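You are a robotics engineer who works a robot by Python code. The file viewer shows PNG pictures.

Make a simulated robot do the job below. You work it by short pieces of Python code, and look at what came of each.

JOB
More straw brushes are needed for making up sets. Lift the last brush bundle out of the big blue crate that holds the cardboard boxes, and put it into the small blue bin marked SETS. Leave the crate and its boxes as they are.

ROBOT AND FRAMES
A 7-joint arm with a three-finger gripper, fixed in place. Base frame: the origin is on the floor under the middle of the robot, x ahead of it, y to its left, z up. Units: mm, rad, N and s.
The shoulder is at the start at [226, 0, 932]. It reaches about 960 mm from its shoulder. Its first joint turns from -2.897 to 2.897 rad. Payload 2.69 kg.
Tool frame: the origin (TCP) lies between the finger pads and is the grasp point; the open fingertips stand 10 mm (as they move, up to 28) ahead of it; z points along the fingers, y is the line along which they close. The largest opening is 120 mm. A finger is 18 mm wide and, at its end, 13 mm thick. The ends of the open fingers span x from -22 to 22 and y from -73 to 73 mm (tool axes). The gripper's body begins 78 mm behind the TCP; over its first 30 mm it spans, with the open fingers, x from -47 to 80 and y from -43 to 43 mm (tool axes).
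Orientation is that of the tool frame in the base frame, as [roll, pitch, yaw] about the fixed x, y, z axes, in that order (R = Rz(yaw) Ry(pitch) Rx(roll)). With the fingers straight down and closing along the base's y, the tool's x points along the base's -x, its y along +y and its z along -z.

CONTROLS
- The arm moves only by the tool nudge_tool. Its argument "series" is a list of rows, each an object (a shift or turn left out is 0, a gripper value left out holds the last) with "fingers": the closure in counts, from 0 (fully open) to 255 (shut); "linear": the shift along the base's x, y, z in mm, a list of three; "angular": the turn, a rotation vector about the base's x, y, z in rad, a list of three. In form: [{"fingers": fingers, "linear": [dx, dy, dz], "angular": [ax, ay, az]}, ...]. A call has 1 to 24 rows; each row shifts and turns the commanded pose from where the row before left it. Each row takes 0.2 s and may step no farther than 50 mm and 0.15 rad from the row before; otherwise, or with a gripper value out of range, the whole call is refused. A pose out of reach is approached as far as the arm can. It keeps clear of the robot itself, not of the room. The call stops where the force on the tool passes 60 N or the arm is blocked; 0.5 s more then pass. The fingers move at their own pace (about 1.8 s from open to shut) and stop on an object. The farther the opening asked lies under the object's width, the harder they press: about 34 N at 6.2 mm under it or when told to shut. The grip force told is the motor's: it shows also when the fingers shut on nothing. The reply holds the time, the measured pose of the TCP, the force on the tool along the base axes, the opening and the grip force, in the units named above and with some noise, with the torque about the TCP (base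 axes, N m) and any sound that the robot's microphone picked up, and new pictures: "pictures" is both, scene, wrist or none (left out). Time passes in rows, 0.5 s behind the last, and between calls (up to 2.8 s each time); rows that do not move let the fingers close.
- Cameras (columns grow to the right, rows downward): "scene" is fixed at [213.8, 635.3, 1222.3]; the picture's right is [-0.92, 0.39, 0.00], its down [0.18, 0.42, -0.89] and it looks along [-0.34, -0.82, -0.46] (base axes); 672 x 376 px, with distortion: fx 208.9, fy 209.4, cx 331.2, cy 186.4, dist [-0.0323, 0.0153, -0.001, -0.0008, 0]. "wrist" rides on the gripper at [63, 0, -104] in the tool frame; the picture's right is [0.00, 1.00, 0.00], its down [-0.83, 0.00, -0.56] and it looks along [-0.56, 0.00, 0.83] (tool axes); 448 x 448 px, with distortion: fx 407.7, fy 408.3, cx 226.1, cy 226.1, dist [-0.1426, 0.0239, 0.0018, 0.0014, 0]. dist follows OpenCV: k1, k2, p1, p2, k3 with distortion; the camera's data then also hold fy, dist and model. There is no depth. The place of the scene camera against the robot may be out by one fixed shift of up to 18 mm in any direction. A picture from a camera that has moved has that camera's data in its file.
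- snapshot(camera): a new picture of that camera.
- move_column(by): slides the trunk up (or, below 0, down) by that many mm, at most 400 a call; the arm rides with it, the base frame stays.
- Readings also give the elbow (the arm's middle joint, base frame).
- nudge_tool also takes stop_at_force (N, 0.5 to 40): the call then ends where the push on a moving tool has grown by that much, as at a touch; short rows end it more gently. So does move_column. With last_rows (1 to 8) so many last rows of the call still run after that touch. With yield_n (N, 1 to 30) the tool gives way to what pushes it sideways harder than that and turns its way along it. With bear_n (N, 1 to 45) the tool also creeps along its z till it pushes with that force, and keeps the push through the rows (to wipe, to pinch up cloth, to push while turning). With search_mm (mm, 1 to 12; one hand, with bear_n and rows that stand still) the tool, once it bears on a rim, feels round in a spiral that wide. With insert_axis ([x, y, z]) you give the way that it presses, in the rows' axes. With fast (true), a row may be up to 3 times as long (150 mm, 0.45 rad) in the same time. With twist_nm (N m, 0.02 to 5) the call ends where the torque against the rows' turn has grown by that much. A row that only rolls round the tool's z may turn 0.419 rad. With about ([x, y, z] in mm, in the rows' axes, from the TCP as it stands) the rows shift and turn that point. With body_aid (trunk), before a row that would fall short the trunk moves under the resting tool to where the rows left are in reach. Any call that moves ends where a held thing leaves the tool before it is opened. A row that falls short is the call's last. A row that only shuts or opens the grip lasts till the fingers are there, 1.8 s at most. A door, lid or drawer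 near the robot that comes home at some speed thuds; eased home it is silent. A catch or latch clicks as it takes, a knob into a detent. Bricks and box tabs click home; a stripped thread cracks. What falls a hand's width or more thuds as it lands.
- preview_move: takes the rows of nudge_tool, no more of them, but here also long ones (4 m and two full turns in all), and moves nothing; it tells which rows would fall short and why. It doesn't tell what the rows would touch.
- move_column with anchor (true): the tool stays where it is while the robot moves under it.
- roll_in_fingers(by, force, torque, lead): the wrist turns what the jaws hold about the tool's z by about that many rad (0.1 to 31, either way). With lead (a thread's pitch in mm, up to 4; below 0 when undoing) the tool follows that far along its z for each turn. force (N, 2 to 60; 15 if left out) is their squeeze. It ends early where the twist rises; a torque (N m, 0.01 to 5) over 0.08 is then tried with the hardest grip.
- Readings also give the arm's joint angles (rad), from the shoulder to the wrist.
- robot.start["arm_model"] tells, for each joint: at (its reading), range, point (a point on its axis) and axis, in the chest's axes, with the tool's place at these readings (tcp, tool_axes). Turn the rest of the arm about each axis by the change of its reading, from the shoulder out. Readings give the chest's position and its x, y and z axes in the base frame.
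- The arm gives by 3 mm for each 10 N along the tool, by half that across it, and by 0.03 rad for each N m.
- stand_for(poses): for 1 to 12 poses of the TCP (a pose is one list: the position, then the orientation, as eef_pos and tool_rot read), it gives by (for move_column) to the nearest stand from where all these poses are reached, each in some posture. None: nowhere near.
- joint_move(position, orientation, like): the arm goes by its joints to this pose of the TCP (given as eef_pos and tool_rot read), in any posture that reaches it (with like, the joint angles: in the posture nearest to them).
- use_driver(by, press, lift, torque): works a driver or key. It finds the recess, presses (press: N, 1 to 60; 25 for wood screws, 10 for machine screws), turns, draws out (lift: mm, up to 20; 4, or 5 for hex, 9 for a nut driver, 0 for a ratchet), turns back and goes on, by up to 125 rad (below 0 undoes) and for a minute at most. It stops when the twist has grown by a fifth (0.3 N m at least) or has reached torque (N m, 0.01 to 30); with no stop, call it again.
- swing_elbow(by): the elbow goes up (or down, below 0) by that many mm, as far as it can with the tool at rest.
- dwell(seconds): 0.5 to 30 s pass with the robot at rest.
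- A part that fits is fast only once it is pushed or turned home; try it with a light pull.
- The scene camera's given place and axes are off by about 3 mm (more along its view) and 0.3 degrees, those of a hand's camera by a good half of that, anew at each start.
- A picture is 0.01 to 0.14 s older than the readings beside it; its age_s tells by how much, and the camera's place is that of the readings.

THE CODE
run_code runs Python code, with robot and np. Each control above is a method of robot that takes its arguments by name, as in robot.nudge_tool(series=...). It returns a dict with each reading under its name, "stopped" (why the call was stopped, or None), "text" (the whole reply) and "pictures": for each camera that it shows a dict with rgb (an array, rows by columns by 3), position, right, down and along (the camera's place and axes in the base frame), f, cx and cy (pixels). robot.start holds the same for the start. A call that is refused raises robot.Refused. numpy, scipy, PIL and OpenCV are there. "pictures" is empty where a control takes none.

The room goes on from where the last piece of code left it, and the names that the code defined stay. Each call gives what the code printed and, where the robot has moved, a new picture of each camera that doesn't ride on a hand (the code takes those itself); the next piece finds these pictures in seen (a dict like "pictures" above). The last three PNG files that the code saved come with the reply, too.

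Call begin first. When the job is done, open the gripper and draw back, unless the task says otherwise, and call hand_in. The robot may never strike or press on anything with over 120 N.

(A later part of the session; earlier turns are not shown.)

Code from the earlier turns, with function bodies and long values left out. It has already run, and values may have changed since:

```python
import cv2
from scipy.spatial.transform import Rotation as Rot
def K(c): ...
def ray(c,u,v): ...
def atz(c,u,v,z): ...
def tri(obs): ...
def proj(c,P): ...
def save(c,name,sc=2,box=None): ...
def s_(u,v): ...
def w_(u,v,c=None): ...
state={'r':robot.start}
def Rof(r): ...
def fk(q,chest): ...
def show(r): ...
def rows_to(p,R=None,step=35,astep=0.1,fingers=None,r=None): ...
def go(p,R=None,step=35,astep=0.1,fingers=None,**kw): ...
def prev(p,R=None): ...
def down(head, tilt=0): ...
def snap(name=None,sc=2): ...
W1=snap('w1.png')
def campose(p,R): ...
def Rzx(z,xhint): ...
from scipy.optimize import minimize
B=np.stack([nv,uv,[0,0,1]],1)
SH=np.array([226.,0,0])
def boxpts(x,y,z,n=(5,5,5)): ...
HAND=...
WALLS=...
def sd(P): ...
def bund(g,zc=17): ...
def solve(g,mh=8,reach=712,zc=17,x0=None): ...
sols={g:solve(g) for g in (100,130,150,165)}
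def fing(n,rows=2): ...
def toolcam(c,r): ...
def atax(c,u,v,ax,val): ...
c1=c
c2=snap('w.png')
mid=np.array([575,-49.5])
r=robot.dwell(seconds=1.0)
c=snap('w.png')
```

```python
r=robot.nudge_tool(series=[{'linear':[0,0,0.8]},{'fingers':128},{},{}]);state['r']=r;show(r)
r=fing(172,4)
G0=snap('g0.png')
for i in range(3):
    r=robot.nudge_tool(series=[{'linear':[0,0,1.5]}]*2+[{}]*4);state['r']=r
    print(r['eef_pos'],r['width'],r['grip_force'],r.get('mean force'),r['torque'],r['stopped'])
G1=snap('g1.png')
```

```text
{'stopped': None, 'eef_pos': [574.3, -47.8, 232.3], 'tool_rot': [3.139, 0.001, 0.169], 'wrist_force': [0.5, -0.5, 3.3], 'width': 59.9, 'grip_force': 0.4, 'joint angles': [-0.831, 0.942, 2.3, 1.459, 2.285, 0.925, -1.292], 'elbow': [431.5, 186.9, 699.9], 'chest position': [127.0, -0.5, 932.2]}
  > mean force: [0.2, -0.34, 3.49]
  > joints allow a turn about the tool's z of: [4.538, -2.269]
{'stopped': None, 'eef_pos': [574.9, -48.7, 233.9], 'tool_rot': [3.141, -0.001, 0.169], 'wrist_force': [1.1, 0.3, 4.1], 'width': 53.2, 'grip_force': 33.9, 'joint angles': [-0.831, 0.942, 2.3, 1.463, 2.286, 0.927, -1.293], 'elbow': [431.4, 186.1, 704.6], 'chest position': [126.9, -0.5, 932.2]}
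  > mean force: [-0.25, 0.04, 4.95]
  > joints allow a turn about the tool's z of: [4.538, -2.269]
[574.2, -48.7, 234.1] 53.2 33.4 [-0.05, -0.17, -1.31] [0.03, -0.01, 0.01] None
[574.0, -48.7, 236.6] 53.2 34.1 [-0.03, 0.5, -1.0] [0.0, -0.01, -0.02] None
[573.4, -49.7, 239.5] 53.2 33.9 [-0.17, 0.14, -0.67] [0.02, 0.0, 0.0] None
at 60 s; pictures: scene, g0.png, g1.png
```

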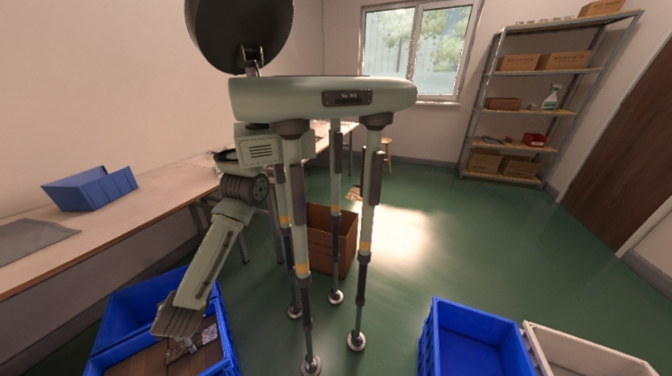

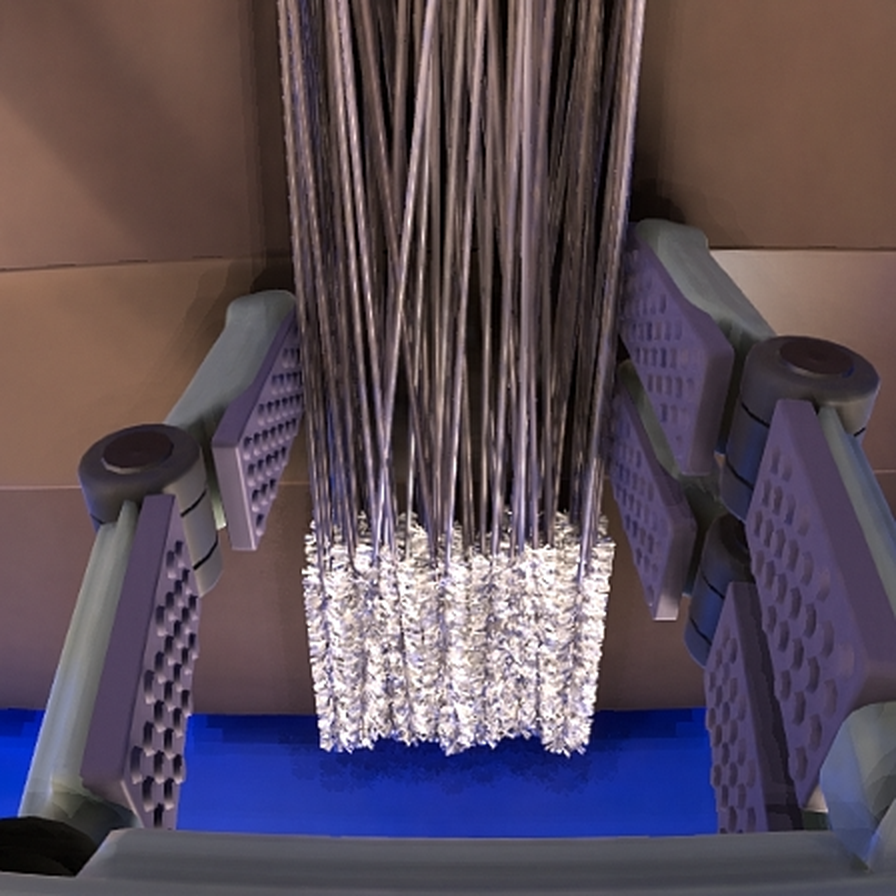

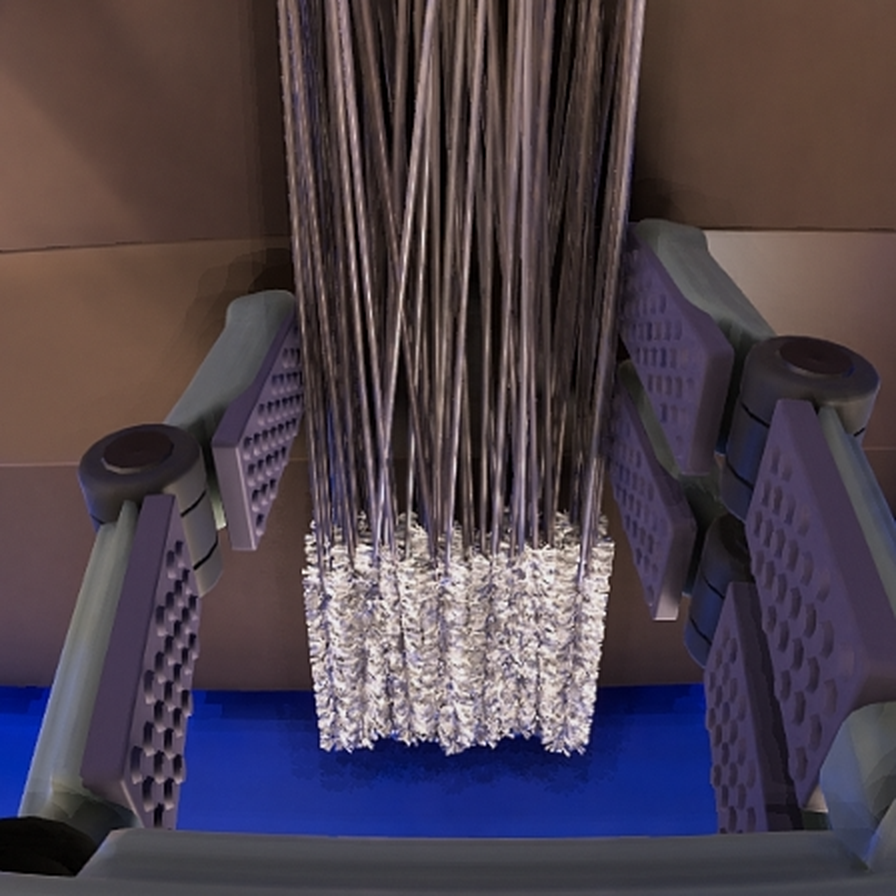

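```python
r=robot.nudge_tool(series=[{'linear':[2.5,0.4,2]}]*8);state['r']=r;show(r)
G2=snap()
r=robot.dwell(seconds=8);state['r']=r;show(r);print(r['torque'])
G3=snap('g3.png')
def shift(a,b,box):
    x0,y0,x1,y1=box
    A=cv2.cvtColor(a['rgb'],cv2.COLOR_RGB2GRAY).astype(np.float32);Bm=cv2.cvtColor(b['rgb'],cv2.COLOR_RGB2GRAY).astype(np.float32)
    A=A-cv2.GaussianBlur(A,(0,0),4);Bm=Bm-cv2.GaussianBlur(Bm,(0,0),4)
    res=cv2.matchTemplate(Bm,A[y0:y1,x0:x1],cv2.TM_CCOEFF_NORMED);_,m,_,(x,y)=cv2.minMaxLoc(res)
    def sub(l,c,r_): return .5*(l-r_)/(l-2*c+r_)
    return round(x-x0+sub(*res[y,x-1:x+2]),2),round(y-y0+sub(*res[y-1:y+2,x]),2),round(m,2)
BR=(165,285,292,365)
for g in (G1,G2,G3): print(shift(G0,g,BR))
```

```text
{'stopped': None, 'eef_pos': [593.6, -45.6, 254.2], 'tool_rot': [3.141, 0.001, 0.172], 'wrist_force': [-0.8, -0.4, -1.1], 'width': 53.2, 'grip_force': 33.9, 'joint angles': [-0.824, 0.988, 2.262, 1.491, 2.234, 0.958, -1.267], 'elbow': [440.4, 195.4, 714.6], 'chest position': [127.1, -0.5, 932.1]}
  > joints allow a turn about the tool's z of: [4.538, -2.443]
{'stopped': None, 'eef_pos': [593.8, -45.5, 254.2], 'tool_rot': [3.14, 0.002, 0.169], 'wrist_force': [-0.6, 0.2, -0.7], 'width': 53.2, 'grip_force': 34.1, 'joint angles': [-0.826, 0.988, 2.262, 1.491, 2.236, 0.956, -1.267], 'elbow': [439.9, 190.8, 716.4], 'chest position': [127.1, -0.5, 932.1]}
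  > mean force: [0.06, -0.02, -0.96]
[-0.01, -0.01, -0.02]
(np.float32(-0.01), np.float32(-0.01), 0.92)
(np.float32(-0.02), np.float32(-0.01), 0.87)
(np.float32(-0.03), np.float32(-0.01), 0.85)
at 70 s; pictures: scene, g3.png
```

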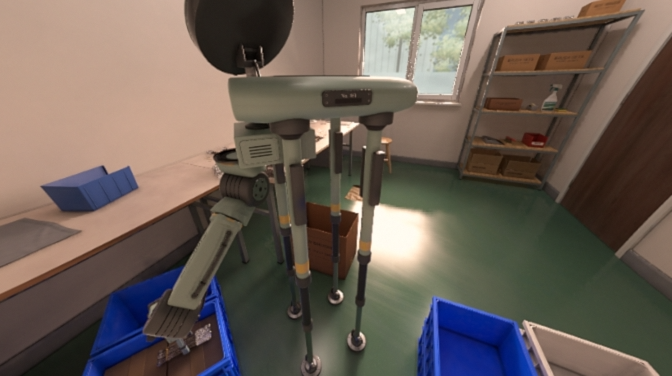

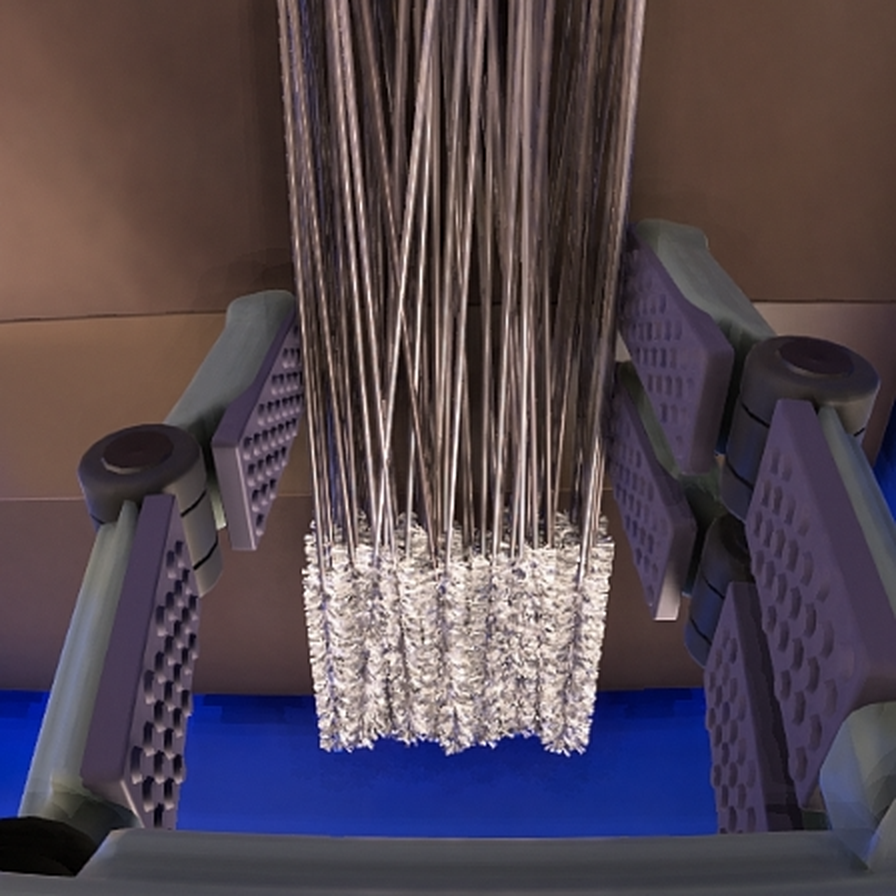

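```python
def bund2(g,phi,zc):
    # bundle points in the tool frame; s from the bristle tip (0) to the loop end (194)
    f=np.radians(phi);a=np.array([np.cos(f),0,-np.sin(f)]);t=np.array([np.sin(f),0,np.cos(f)]);P=[]
    for s_i in np.linspace(0,194,15):
        hw,ht=(31,9) if s_i<62 else (27,6)
        for yy in(-hw,hw):
            for tt in(-ht,ht): P.append(np.array([0,yy,zc])+a*(s_i-g)+t*tt)
    return np.array(P),np.array([0,0,zc])+a*(99-g)
def solve2(g,phi,zc,mh=7,reach=716,ns=8,inside=True,verbose=True):
    BU,com=bund2(g,phi,zc)
    R0=Rzx([.72,-.0,-.69],[0.3,1,.3])
    def pose(v): return v[:3]*100,Rot.from_rotvec(v[3:])*R0
    def con(v):
        p,R=pose(v);M=R.as_matrix();w=p-235*M[:,2];b=BU@M.T+p
        return np.r_[sd(HAND@M.T+p)-mh,sd(b)-[4,6,6,6,0],reach-np.linalg.norm([w[0],w[1],max(0,w[2]-1030)]),b[:,0].min()-799,(917 if inside else 990)-b[:,0].max(),b[:,1].min()+360,-156-b[:,1].max()]/100
    best=None;rng=np.random.default_rng(0)
    for k in range(ns):
        v0=np.r_[8.6,-2.2,8.6,0,0,0]+rng.normal(0,.12,6)
        s=minimize(lambda v:(pose(v)[0]+pose(v)[1].apply(com))[2]/100+.1*v[2],v0,constraints={'type':'ineq','fun':con},method='SLSQP',options={'maxiter':120})
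        if con(s.x).min()>-.01 and (best is None or s.fun<best.fun): best=s
    if best is None: print(g,phi,'none');return
    p,R=pose(best.x);M=R.as_matrix();b=BU@M.T+p
    print(g,phi,zc,'tcp',p.round(),'z',M[:,2],'axis',(b[-4:].mean(0)-b[:4].mean(0))/194,'com h %.0f low %.0f high %.0f'%((p+M@com)[2]-722,b[:,2].min()-722,b[:,2].max()-722),'wrist',(p-235*M[:,2]).round())
    if verbose: print('   ',(con(best.x)*100).round())
    return SH+B@p,Rot.from_matrix(B@M)
solve2(101,0,22)
for g,phi,zc in [(160,0,16),(160,15,16),(160,30,14),(160,45,12),(170,20,16),(170,35,14)]: sols[g,phi]=solve2(g,phi,zc)
```

```text
101 0 22 tcp [ 843. -313.  843.] z [ 0.848 -0.101 -0.52 ] axis [0.53  0.128 0.838] com h 108 low 16 high 196 wrist [ 644. -289.  966.]
    [ -0.  40. 104.  23.  84.   1.  29. 127.   0.  15.  10.   1.  -0.   0. 120.]
160 0 16 tcp [ 8.160e+02 -2.060e+02 -5.639e+09] z [ 0.847  0.476 -0.236] axis [-0.433  0.876  0.213] com h -5639298654 low -5639298706 high -5639298606 wrist [ 6.170e+02 -3.180e+02 -5.639e+09]
    [5.639e+09 5.639e+09 5.639e+09 5.639e+09 5.639e+09 5.639e+09 5.639e+09 5.639e+09 5.639e+09 5.639e+09 2.200e+01 2.000e+00 1.000e+00 1.500e+01 8.000e+00]
160 15 16 tcp [ 868. -209.  843.] z [ 0.715 -0.253 -0.651] axis [0.385 0.758 0.526] com h 78 low 1 high 149 wrist [ 700. -149.  996.]
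    [  0.   8.   0. 114.  62.   0.  17.  11.   5.   0.   0.   0.   9.   5.  13.]
160 30 14 tcp [     879.     -191. -6595043.] z [ 0.742 -0.669  0.032] axis [-0.016  0.761  0.649] com h -6595804 low -6595892 high -6595722 wrist [     704.      -34. -6595050.]
    [6595638. 6595638. 6595638. 6595638. 6595538. 6595696. 6595694. 6595694. 6595694. 6595600.      11.      68.       1.      18.       1.]
160 45 12 tcp [ 8.400e+02 -1.860e+02 -3.323e+08] z [ 0.632 -0.6   -0.491] axis [-0.152  0.988  0.039] com h -332276290 low -332276323 high -332276262 wrist [ 6.910e+02 -4.500e+01 -3.323e+08]
    [3.323e+08 3.323e+08 3.323e+08 3.323e+08 3.323e+08 3.323e+08 3.323e+08 3.323e+08 3.323e+08 3.323e+08 2.300e+01 2.100e+01 1.900e+01 5.000e+00 1.000e+00]
170 20 16 tcp [ 875. -196.  846.] z [ 0.765 -0.114 -0.634] axis [0.102 0.854 0.509] com h 78 low 1 high 148 wrist [ 696. -169.  995.]
    [ -0.   6.   0. 135.  64.  48.  10.   5.   0.   0.  -0.  48.   8.   0.   7.]
170 35 14 tcp [ 870. -197.  849.] z [ 0.72  -0.213 -0.66 ] axis [-0.062  0.847  0.528] com h 80 low 1 high 152 wrist [ 701. -147. 1004.]
    [  0.   8.   0. 137.  66.  60.   0.   9.   0.  -0.  -0.  60.   2.   0.  11.]
at 70 s; pictures: none, as the robot has not moved
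```

```python
def chk(name=None,ref=None):
    c=snap(name);print('bundle shift px',shift(ref or G0,c,BR),'width',state['r']['width']);return c
r=go([600,-44,330],None,step=8);chk()
r=go([600,-44,560],None,step=15);c=chk('w.png')
for p in [(365,315),(328,390),(275,500),(215,522),(290,270)]: print('heap',atz(*w_(*p,W1),730))
for p in [(260,231),(450,212),(650,198),(880,192)]: print('edge W1',atz(*w_(*p,W1),720))
```

```text
{'stopped': None, 'eef_pos': [599.6, -45.3, 332.4], 'tool_rot': [3.14, 0.002, 0.169], 'wrist_force': [-0.1, -0.3, -1.2], 'width': 53.2, 'grip_force': 33.9, 'joint angles': [-0.881, 1.119, 2.218, 1.716, 2.187, 1.077, -1.319], 'elbow': [446.7, 228.4, 757.0], 'chest position': [127.2, -0.5, 932.1]}
  > joints allow a turn about the tool's z of: [4.538, -2.443]
bundle shift px (np.float32(-0.05), np.float32(-0.01), 0.73) width 53.2
{'stopped': None, 'eef_pos': [600.2, -43.1, 558.2], 'tool_rot': [3.14, 0.002, 0.171], 'wrist_force': [0.3, -0.1, -1.0], 'width': 53.2, 'grip_force': 33.7, 'joint angles': [-0.983, 1.445, 1.897, 2.164, 1.861, 1.374, -1.4], 'elbow': [451.3, 277.9, 873.5], 'chest position': [126.9, -0.6, 930.5]}
  > joints allow a turn about the tool's z of: [4.363, -1.92]
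bundle shift px (np.float32(-0.05), np.float32(0.01), 0.65) width 53.2
heap [ 389.891 -614.058  730.   ]
heap [ 406.267 -678.845  730.   ]
heap [ 435.966 -795.337  730.   ]
heap [ 412.548 -848.901  730.   ]
heap [ 335.985 -616.652  730.   ]
edge W1 [ 309.445 -611.487  720.   ]
edge W1 [ 388.512 -530.334  720.   ]
edge W1 [ 469.934 -448.283  720.   ]
edge W1 [ 568.726 -352.786  720.   ]
at 76 s; pictures: scene, w.png
```

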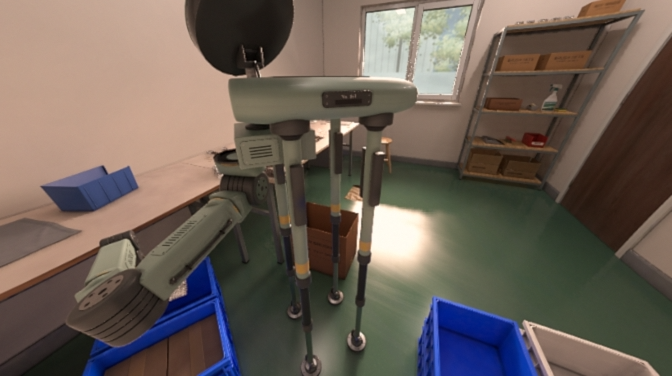

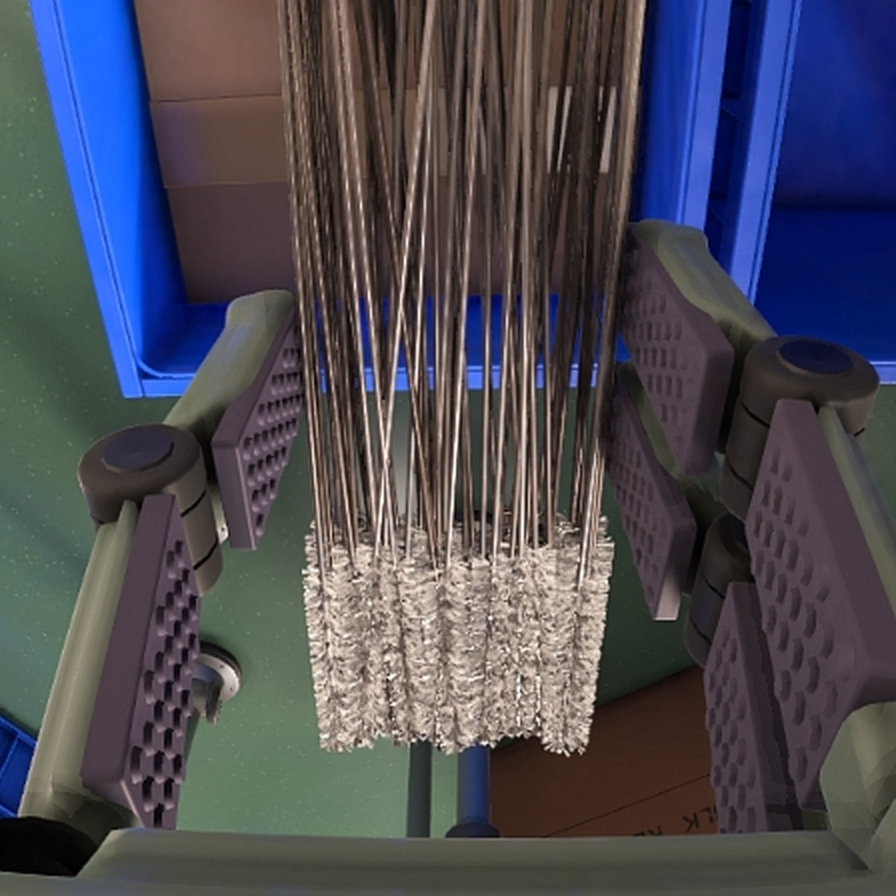

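```python
prev([600,-60,830],down(189.7,0))
r=go([600,-60,830],down(189.7,0),step=15);chk()
prev([640,-400,820],down(135,0))
r=go([640,-400,820],down(135,0),step=15,astep=0.06);c=chk('w.png');T1=c
prev([640,-400,820],down(-45+100,0))
```

```text
every row is in reach
{'stopped': None, 'eef_pos': [599.8, -59.4, 830.8], 'tool_rot': [3.139, 0.002, 0.168], 'wrist_force': [-0.7, -0.1, -0.7], 'width': 53.2, 'grip_force': 33.5, 'joint angles': [-0.956, 1.756, 1.286, 2.161, 1.257, 1.696, -1.421], 'elbow': [456.8, 268.0, 1010.9], 'chest position': [125.4, -0.9, 934.4]}
  > joints allow a turn about the tool's z of: [4.363, -1.745]
bundle shift px (np.float32(-0.05), np.float32(0.02), 0.5) width 53.2
every row is in reach
{'stopped': None, 'eef_pos': [639.2, -401.1, 819.9], 'tool_rot': [-3.138, -0.006, -0.786], 'wrist_force': [-0.3, -0.6, -1.6], 'width': 53.2, 'grip_force': 34.0, 'joint angles': [0.035, 1.775, 1.482, 1.44, 1.386, 1.684, -0.707], 'elbow': [575.6, -46.9, 1004.6], 'chest position': [125.7, -0.2, 931.6]}
  > joints allow a turn about the tool's z of: [3.665, -2.443]
bundle shift px (np.float32(-0.0), np.float32(0.06), 0.28) width 53.2
every row is in reach
at 85 s; pictures: scene, w.png
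```

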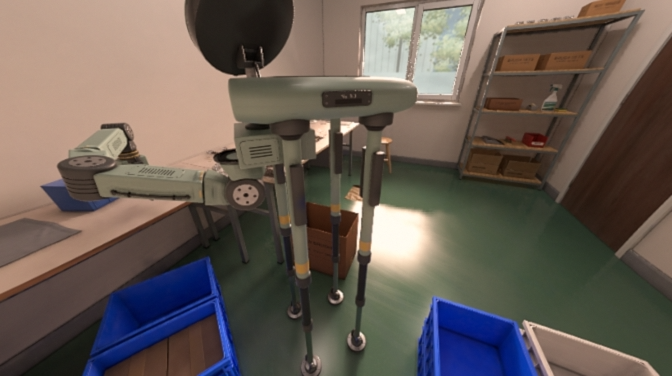

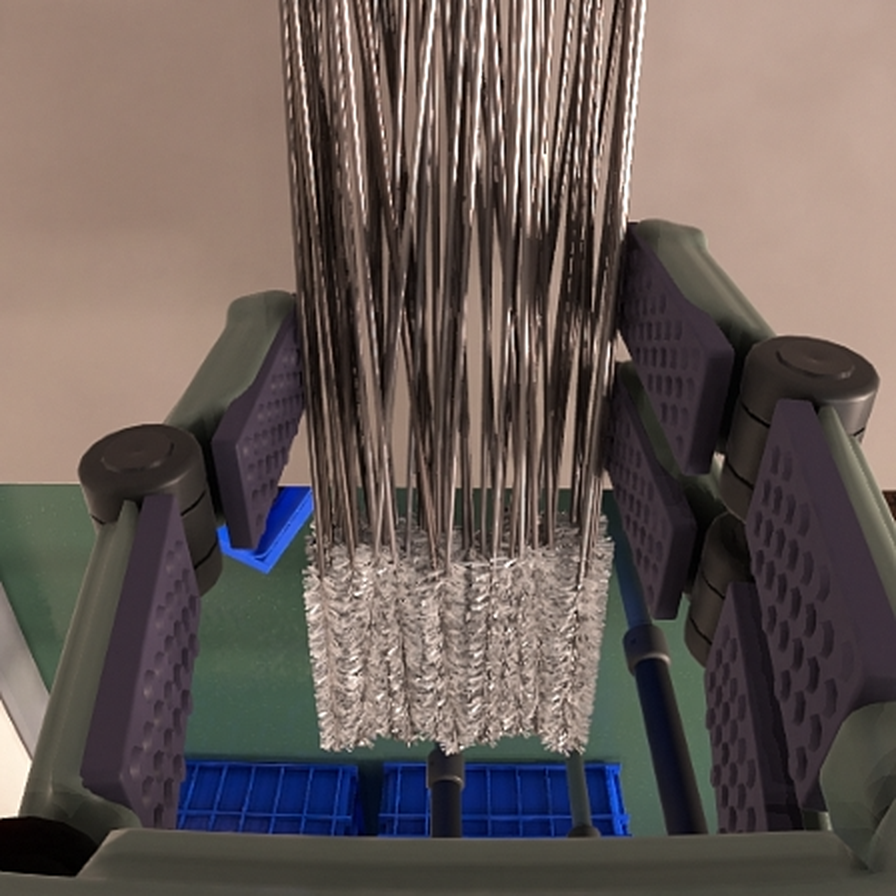

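```python
for p in [(10,484),(60,485),(400,488),(590,489),(888,490)]:
    q=atz(*w_(*p,T1),720);print('edge',q,q[0]-q[1])
r=robot.nudge_tool(series=[{'angular':[0,0,-np.pi/48]}]*24);state['r']=r
r=robot.nudge_tool(series=[{'angular':[0,0,-np.pi/48]}]*24);state['r']=r;show(r)
r=go([625,-340,820],down(-45,0),step=12);c=chk('w.png');T2=c
```

```text
edge [ 682.883 -239.719  720.   ] 922.6020480675407
edge [ 670.461 -251.888  720.   ] 922.3493327275645
edge [ 593.268 -329.076  720.   ] 922.3442491837175
edge [ 551.9   -370.506  720.   ] 922.4066432189488
edge [ 483.434 -438.951  720.   ] 922.384526082393
{'stopped': None, 'eef_pos': [640.0, -401.9, 818.7], 'tool_rot': [-3.141, -0.006, 2.352], 'wrist_force': [0.3, -0.8, -1.5], 'width': 53.2, 'grip_force': 33.7, 'joint angles': [0.047, 1.703, 1.421, 1.433, 1.456, 1.742, 2.431], 'elbow': [580.9, -53.7, 991.9], 'chest position': [126.2, 0.2, 939.2]}
  > joints allow a turn about the tool's z of: [0.524, -5.585]
{'stopped': None, 'eef_pos': [623.0, -340.3, 822.0], 'tool_rot': [-3.141, 0.002, 2.356], 'wrist_force': [0.6, 0.5, 0.1], 'width': 53.2, 'grip_force': 33.7, 'joint angles': [-0.133, 1.702, 1.372, 1.663, 1.421, 1.752, 2.372], 'elbow': [583.5, 14.1, 982.8], 'chest position': [125.4, 0.6, 931.3]}
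  > joints allow a turn about the tool's z of: [0.524, -5.411]
bundle shift px (np.float32(-0.13), np.float32(-0.0), 0.35) width 53.2
at 97 s; pictures: scene, w.png
```

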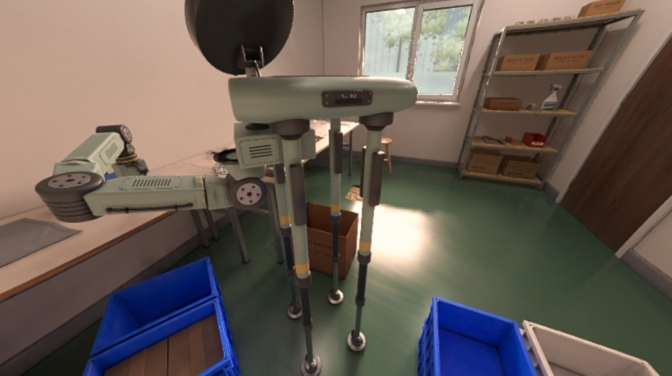

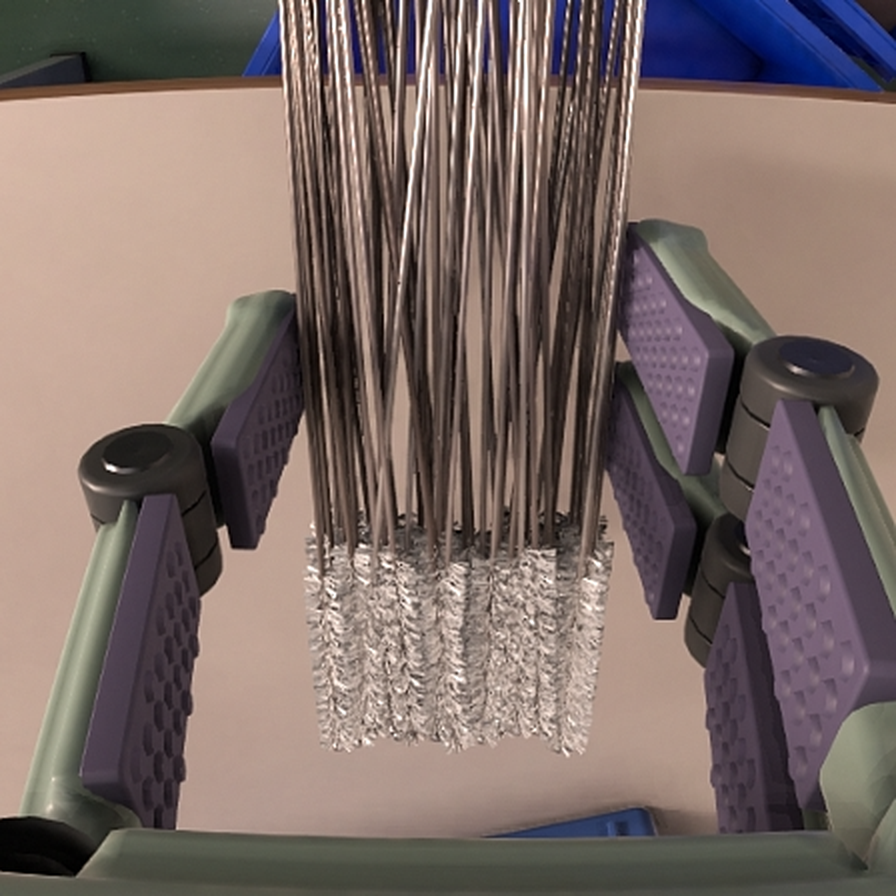

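```python
for p in [(10,101),(250,90),(660,89),(880,100)]:
    q=atz(*w_(*p,T2),720);print('edge',q,q[0]-q[1])
ts=[]
for i in range(24):
    r=robot.dwell(seconds=0.5);ts.append(r['torque'])
state['r']=r
tm=np.mean(ts,0);print(tm,np.std(ts,0)/np.sqrt(len(ts)),'tool',Rof(r).inv().apply(tm))
print('com xy offset mm',tm[1]/0.96*1000,-tm[0]/0.96*1000)
```

```text
edge [ 524.146 -397.058  720.   ] 921.2040515855734
edge [ 568.321 -353.434  720.   ] 921.7546948102689
edge [ 638.015 -282.943  720.   ] 920.9583850643468
edge [ 677.557 -242.873  720.   ] 920.4306062541073
[ 0.017  0.013 -0.002] [0.004 0.004 0.003] tool [-0.003  0.021  0.002]
com xy offset mm 13.020833333333336 -17.795138888888886
at 109 s; pictures: scene
```

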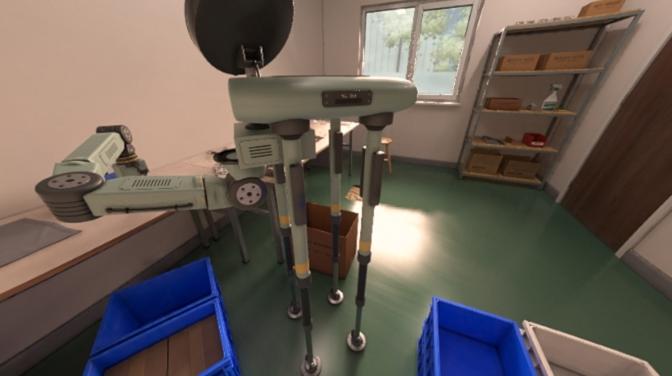

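```python
r=go([624,-340.5,762],down(-45,0),step=10)
r=robot.nudge_tool(series=[{'linear':[0,0,-1]}]*20,stop_at_force=3);state['r']=r;show(r)
r=robot.dwell(seconds=1.0);state['r']=r;show(r)
c=chk('w.png')
```

```text
{'stopped': None, 'eef_pos': [623.5, -337.7, 760.0], 'tool_rot': [-3.141, 0.002, 2.356], 'wrist_force': [-0.1, 0.0, -0.7], 'width': 53.2, 'grip_force': 33.7, 'joint angles': [-0.15, 1.625, 1.457, 1.709, 1.501, 1.676, 2.361], 'elbow': [585.5, 21.6, 957.1], 'chest position': [125.5, 0.6, 931.3]}
  > joints allow a turn about the tool's z of: [0.524, -5.411]
{'stopped': "stopped in row 16: the force on the tool changed by as much as was asked; the commanded pose now lies on the row's line, as far along as the tool got", 'eef_pos': [624.4, -338.0, 747.9], 'tool_rot': [-3.141, 0.001, 2.356], 'wrist_force': [0.4, 0.0, -0.2], 'width': 53.2, 'grip_force': 34.1, 'joint angles': [-0.152, 1.611, 1.477, 1.71, 1.518, 1.658, 2.365], 'elbow': [587.1, 19.5, 952.2], 'chest position': [125.5, 0.6, 931.2]}
  > joints allow a turn about the tool's z of: [0.524, -5.411]
  > stopped in row 16: the force on the tool changed by as much as was asked; the commanded pose now lies on the row's line, as far along as the tool got
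{'stopped': None, 'eef_pos': [624.4, -338.0, 747.9], 'tool_rot': [-3.141, 0.001, 2.356], 'wrist_force': [-0.2, -0.6, 0.5], 'width': 53.2, 'grip_force': 34.2, 'joint angles': [-0.152, 1.611, 1.477, 1.71, 1.518, 1.658, 2.365], 'elbow': [585.1, 19.8, 949.4], 'chest position': [125.5, 0.6, 931.2]}
  > mean force: [-0.15, -0.02, 0.03]
bundle shift px (np.float32(-0.17), np.float32(-0.01), 0.34) width 53.2
at 115 s; pictures: scene, w.png
```

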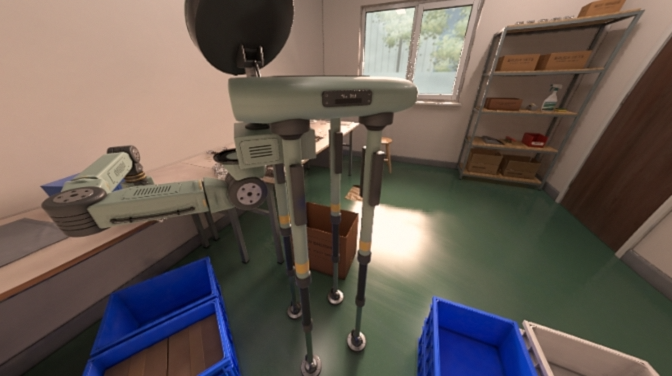

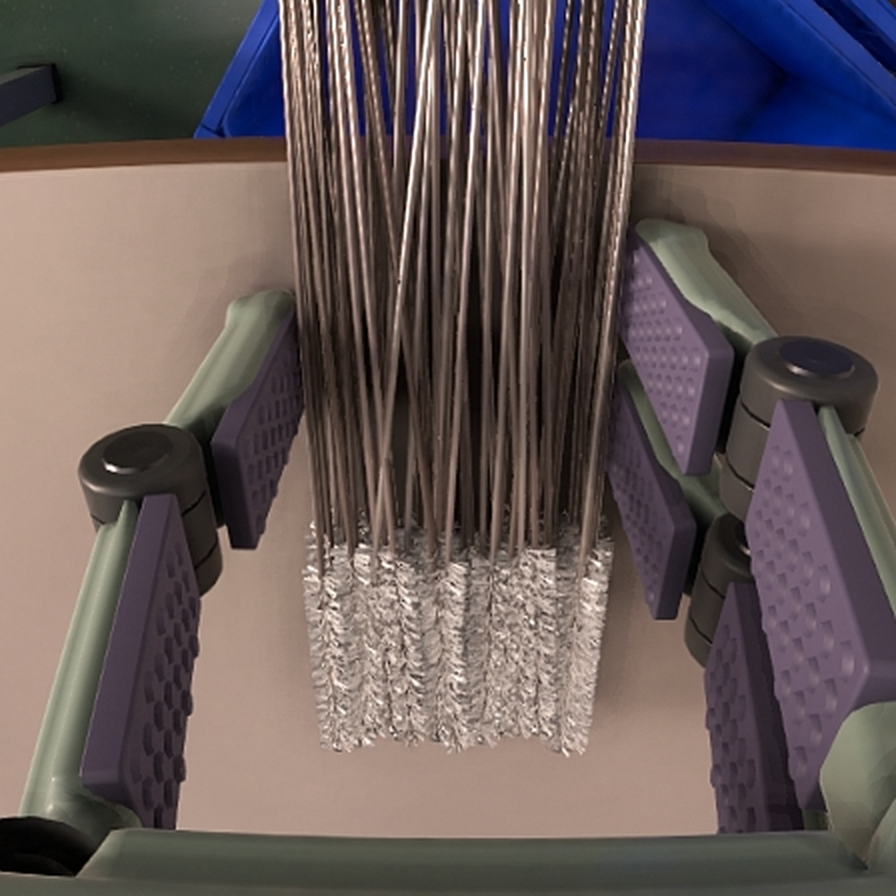

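```python
r=fing(100,3)
c=chk('a.png')
r=go(np.array(r['eef_pos'])+[0,0,35],None,step=8)
r=go([584,-298,790],down(-45,0),step=10)
E1=snap('w.png')
```

```text
{'stopped': None, 'eef_pos': [624.4, -338.0, 747.9], 'tool_rot': [-3.141, 0.001, 2.356], 'wrist_force': [-0.7, 0.5, 0.4], 'width': 73.3, 'grip_force': 0.0, 'joint angles': [-0.152, 1.611, 1.477, 1.71, 1.518, 1.658, 2.365], 'elbow': [585.1, 19.8, 949.4], 'chest position': [125.5, 0.6, 931.2]}
  > mean force: [0.02, 0.11, -0.28]
  > joints allow a turn about the tool's z of: [0.524, -5.411]
bundle shift px (np.float32(-0.01), np.float32(-0.17), 0.34) width 73.3
{'stopped': None, 'eef_pos': [625.6, -337.4, 783.4], 'tool_rot': [-3.141, 0.002, 2.356], 'wrist_force': [-0.9, -0.8, 0.0], 'width': 73.3, 'grip_force': 0.1, 'joint angles': [-0.148, 1.658, 1.428, 1.695, 1.468, 1.7, 2.368], 'elbow': [584.8, 18.0, 967.2], 'chest position': [125.4, 0.6, 931.3]}
  > joints allow a turn about the tool's z of: [0.524, -5.411]
{'stopped': None, 'eef_pos': [582.3, -297.7, 790.0], 'tool_rot': [-3.141, 0.004, 2.356], 'wrist_force': [-0.4, 0.0, 0.5], 'width': 73.3, 'grip_force': 0.1, 'joint angles': [-0.264, 1.662, 1.393, 1.908, 1.428, 1.707, 2.265], 'elbow': [581.2, 59.8, 969.2], 'chest position': [125.5, 0.6, 931.2]}
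  > joints allow a turn about the tool's z of: [0.698, -5.411]
at 120 s; pictures: scene, a.png, w.png
```

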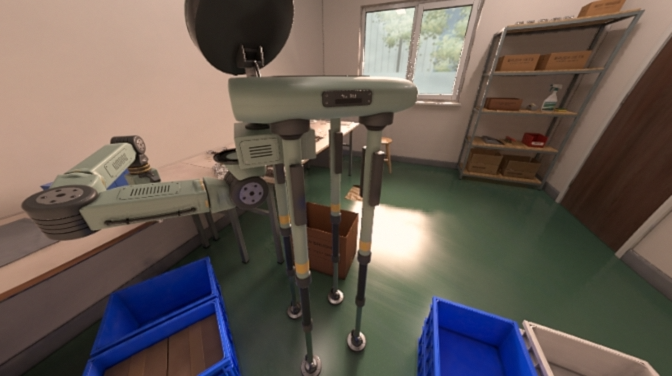

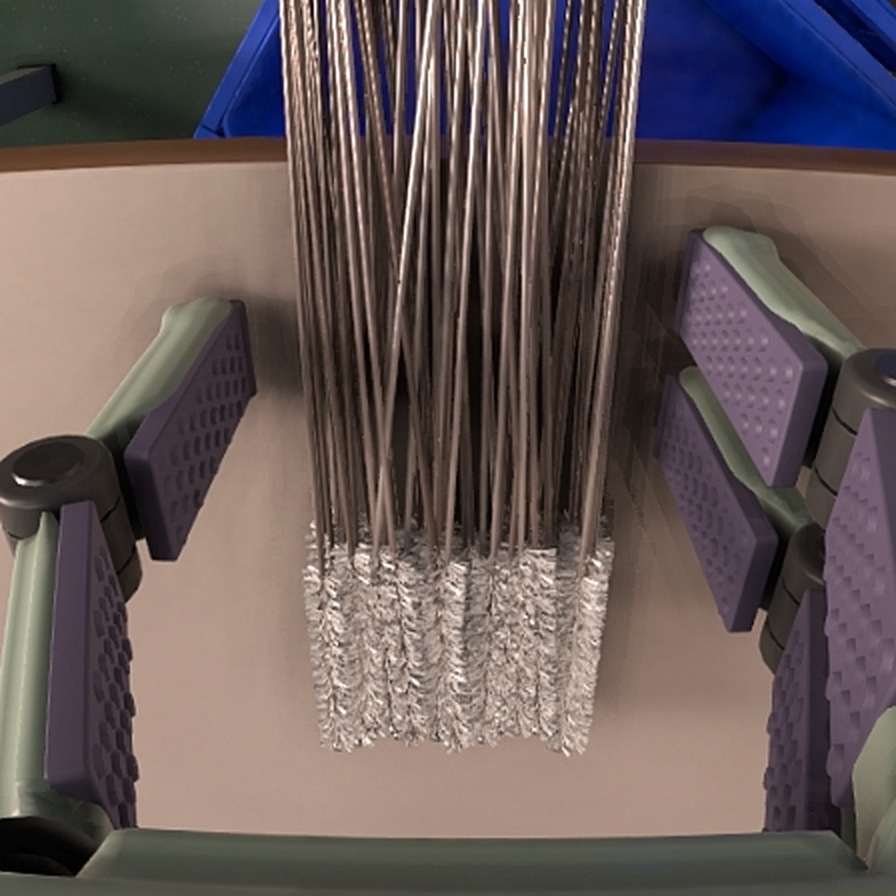

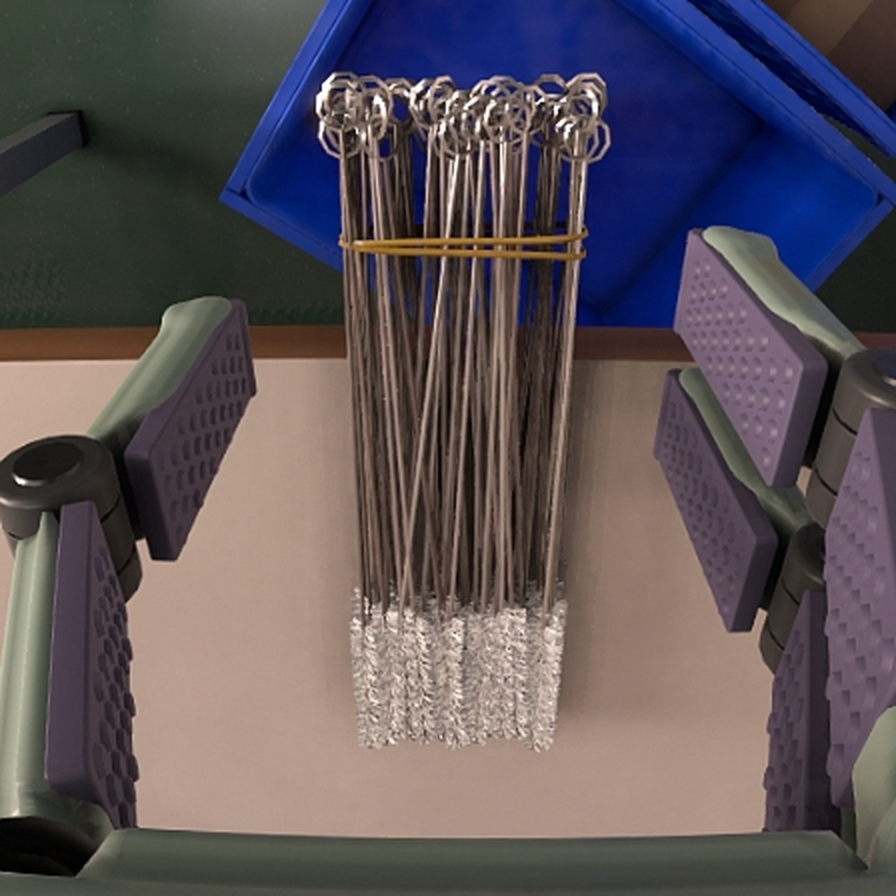

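```python
for p in [(340,243),(587,243)]: print('band',atz(*w_(*p,E1),727))
for p in [(360,747),(553,749)]: print('tip',atz(*w_(*p,E1),733))
for p in [(316,74),(608,74)]: print('loops',atz(*w_(*p,E1),724))
for p in [(10,362),(300,359),(640,360)]:
    q=atz(*w_(*p,E1),720);print('edge',q,q[0]-q[1])
WALLS[4]=((600,1100),(-600,100),(-1e5,723))
LB=197
def bund2(g,phi,zc):
    f=np.radians(phi);a=np.array([np.cos(f),0,-np.sin(f)]);t=np.array([np.sin(f),0,np.cos(f)]);P=[]
    for s_i in np.linspace(0,LB,15):
        hw,ht=(31,8) if s_i<62 else (28,5)
        for yy in(-hw,hw):
            for tt in(-ht,ht): P.append(np.array([0,yy,zc])+a*(s_i-g)+t*tt)
    return np.array(P),np.array([0,0,zc])+a*(80-g)
def solve2(g,phi,zc,mh=7,reach=716,ns=8,inside=True,verbose=True):
    BU,com=bund2(g,phi,zc)
    R0=Rzx([.72,-.15,-.65],[0.5,1,.3])
    def pose(v): return v[:3]*100,Rot.from_rotvec(v[3:])*R0
    def con(v):
        p,R=pose(v);M=R.as_matrix();w=p-235*M[:,2];b=BU@M.T+p
        return np.r_[sd(HAND@M.T+p)-mh,sd(b)-[4,6,6,6,0],reach-np.linalg.norm([w[0],w[1],max(0,w[2]-1030)]),b[:,0].min()-799,(917 if inside else 990)-b[:,0].max(),b[:,1].min()+360,-156-b[:,1].max()]/100
    best=None;rng=np.random.default_rng(0)
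    for k in range(ns):
        v0=np.r_[8.6,-2.1,8.5,0,0,0]+rng.normal(0,.1,6)
        s=minimize(lambda v:(pose(v)[0]+pose(v)[1].apply(com))[2]/100+.1*v[2],v0,bounds=[(8,9.3),(-3.7,-1.3),(7.5,9.5)]+[(-1.2,1.2)]*3,constraints={'type':'ineq','fun':con},method='SLSQP',options={'maxiter':120})
        if con(s.x).min()>-.01 and (best is None or s.fun<best.fun): best=s
    if best is None: print(g,phi,'none');return
    p,R=pose(best.x);M=R.as_matrix();b=BU@M.T+p
    print(g,phi,zc,'tcp',p.round(),'z',M[:,2],'axis',(b[-4:].mean(0)-b[:4].mean(0))/LB,'com h %.0f low %.0f high %.0f'%((p+M@com)[2]-722,b[:,2].min()-722,b[:,2].max()-722),'wrist',(p-235*M[:,2]).round())
    if verbose: print('   ',(con(best.x)*100).round())
    return SH+B@p,Rot.from_matrix(B@M)
for g,phi,zc in [(160,0,14),(160,10,14),(160,20,14),(160,30,13),(160,40,12)]: sols[g,phi]=solve2(g,phi,zc)
```

```text
band [ 563.727 -312.244  727.   ]
band [ 600.514 -275.184  727.   ]
tip [ 674.936 -430.827  733.   ]
tip [ 719.268 -387.755  733.   ]
loops [ 537.549 -290.468  724.   ]
loops [ 577.823 -249.882  724.   ]
edge [ 524.853 -395.049  720.   ] 919.9023040246968
edge [ 576.929 -343.112  720.   ] 920.0412262584864
edge [ 634.386 -285.617  720.   ] 920.0022975630407
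160 0 14 tcp [ 873. -204.  846.] z [ 0.802  0.025 -0.597] axis [0.408 0.707 0.578] com h 69 low 1 high 155 wrist [ 684. -210.  986.]
    [ -0.   9.   4. 119.  69.  -0.  14.   0.  21.   0.  -0.  -0.   2.  21.   2.]
160 10 14 tcp [ 873. -207.  842.] z [ 0.746 -0.19  -0.638] axis [0.412 0.739 0.534] com h 68 low 1 high 151 wrist [ 697. -162.  992.]
    [ -0.   5.  -0. 114.  62.  -0.  15.   5.  11.   0.  -0.  -0.   4.  11.   7.]
160 20 14 tcp [ 869. -209.  844.] z [ 0.714 -0.269 -0.647] axis [0.306 0.783 0.542] com h 69 low 1 high 154 wrist [ 701. -146.  996.]
    [ -0.   8.   0. 116.  62.  12.  21.   8.   3.  -0.  -0.  12.  12.   3.  10.]
160 30 13 tcp [ 872. -204.  845.] z [ 0.732 -0.238 -0.639] axis [0.069 0.831 0.552] com h 71 low 1 high 158 wrist [ 701. -148.  996.]
    [  0.   6.   0. 126.  63.  51.  17.   3.   3.  -0.  -0.  51.  15.   3.   5.]
160 40 12 tcp [ 872. -204.  847.] z [ 0.723 -0.283 -0.631] axis [-0.077  0.824  0.562] com h 72 low 1 high 160 wrist [ 703. -138.  995.]
    [ -0.   6.   0. 128.  64.  62.   0.   5.   3.   0.  -0.  62.   2.   3.   7.]
at 120 s; pictures: none, as the robot has not moved
```

```python
Rg=down(-45,25);zt=Rg.as_matrix()[:,2]
grip=np.array([582.1,-293.7,725.5]);pg=grip-12*zt;print(pg)
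r=go(pg+[-2,2,40],Rg,step=10,astep=0.06)
E2=snap('a.png')
for p in [(340,243),(587,243)]: pass
print(proj(E2,[[563.7,-312.2,727],[600.5,-275.2,727]])*2)
r=go(pg+[0,0,0],Rg,step=4,stop_at_force=3)
r=robot.dwell(seconds=1.0);state['r']=r;show(r)
E3=snap('w.png')
```

```text
[ 578.514 -290.114  736.376]
{'stopped': None, 'eef_pos': [577.9, -289.7, 775.9], 'tool_rot': [3.141, 0.431, 2.355], 'wrist_force': [0.1, -0.8, -0.4], 'width': 73.3, 'grip_force': 0.0, 'joint angles': [-0.48, 1.593, 1.405, 2.288, 1.812, 1.459, 2.11], 'elbow': [563.0, 136.7, 945.3], 'chest position': [125.5, 0.6, 931.2]}
  > joints allow a turn about the tool's z of: [0.873, -5.236]
[[310.575 221.028]
 [586.722 221.132]]
{'stopped': None, 'eef_pos': [578.5, -289.3, 735.9], 'tool_rot': [3.14, 0.437, 2.354], 'wrist_force': [-0.6, -0.1, 0.4], 'width': 73.3, 'grip_force': 0.1, 'joint angles': [-0.487, 1.564, 1.485, 2.299, 1.894, 1.415, 2.098], 'elbow': [565.2, 137.5, 918.7], 'chest position': [124.9, 0.3, 922.7]}
  > joints allow a turn about the tool's z of: [1.047, -5.411]
{'stopped': None, 'eef_pos': [578.5, -289.2, 735.8], 'tool_rot': [3.14, 0.437, 2.354], 'wrist_force': [1.2, -0.7, -0.7], 'width': 73.3, 'grip_force': 0.1, 'joint angles': [-0.487, 1.564, 1.485, 2.299, 1.894, 1.415, 2.098], 'elbow': [565.2, 137.5, 918.7], 'chest position': [124.9, 0.3, 922.7]}
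  > mean force: [-0.17, -0.18, -0.13]
at 125 s; pictures: scene, a.png, w.png
```

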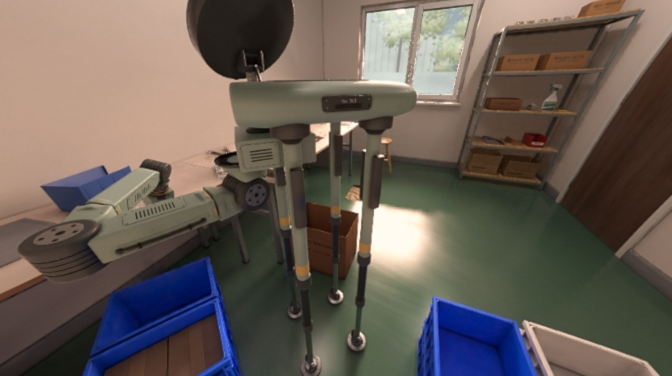

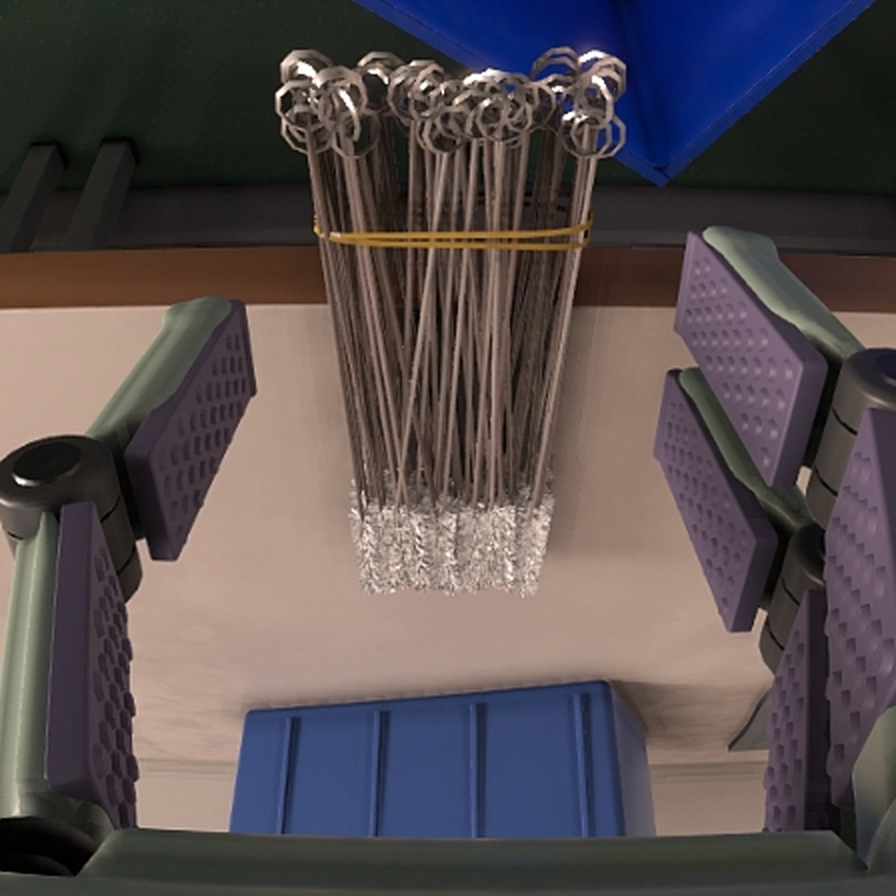

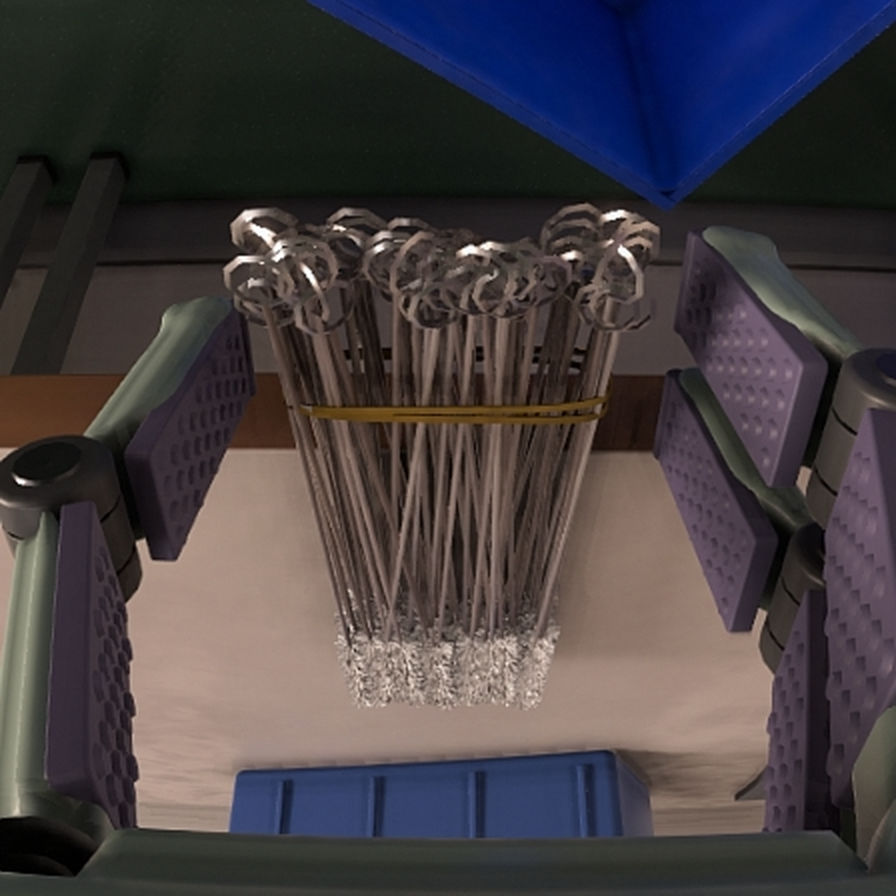

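```python
r=robot.nudge_tool(series=[{'linear':[-1.4,-1.4,0]},{},{'fingers':130},{},{}]);state['r']=r
r=fing(175,4)
H0=snap('a.png')
BR=(176,322,272,350)
r=robot.nudge_tool(series=[{'linear':[0.5,-0.5,1.5]}]*8+[{}]*4);state['r']=r;show(r);print(r['torque'])
c=chk('w.png',H0)
```

```text
{'stopped': None, 'eef_pos': [576.7, -290.5, 736.2], 'tool_rot': [3.14, 0.436, 2.355], 'wrist_force': [0.0, 0.8, 0.3], 'width': 52.4, 'grip_force': 33.7, 'joint angles': [-0.482, 1.566, 1.485, 2.3, 1.894, 1.417, 2.091], 'elbow': [561.7, 134.0, 923.8], 'chest position': [124.9, 0.3, 922.7]}
  > mean force: [0.21, 0.14, 0.04]
  > joints allow a turn about the tool's z of: [0.873, -5.411]
{'stopped': None, 'eef_pos': [581.0, -295.5, 748.8], 'tool_rot': [3.14, 0.431, 2.358], 'wrist_force': [-0.4, 0.5, -1.1], 'width': 52.4, 'grip_force': 33.6, 'joint angles': [-0.469, 1.581, 1.457, 2.278, 1.861, 1.426, 2.103], 'elbow': [563.4, 130.9, 929.6], 'chest position': [124.9, 0.3, 922.7]}
  > mean force: [-0.08, -0.01, -1.24]
  > joints allow a turn about the tool's z of: [0.873, -5.411]
[0.07, 0.05, -0.01]
bundle shift px (np.float32(-0.02), np.float32(-0.01), 0.94) width 52.4
at 131 s; pictures: scene, a.png, w.png
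```

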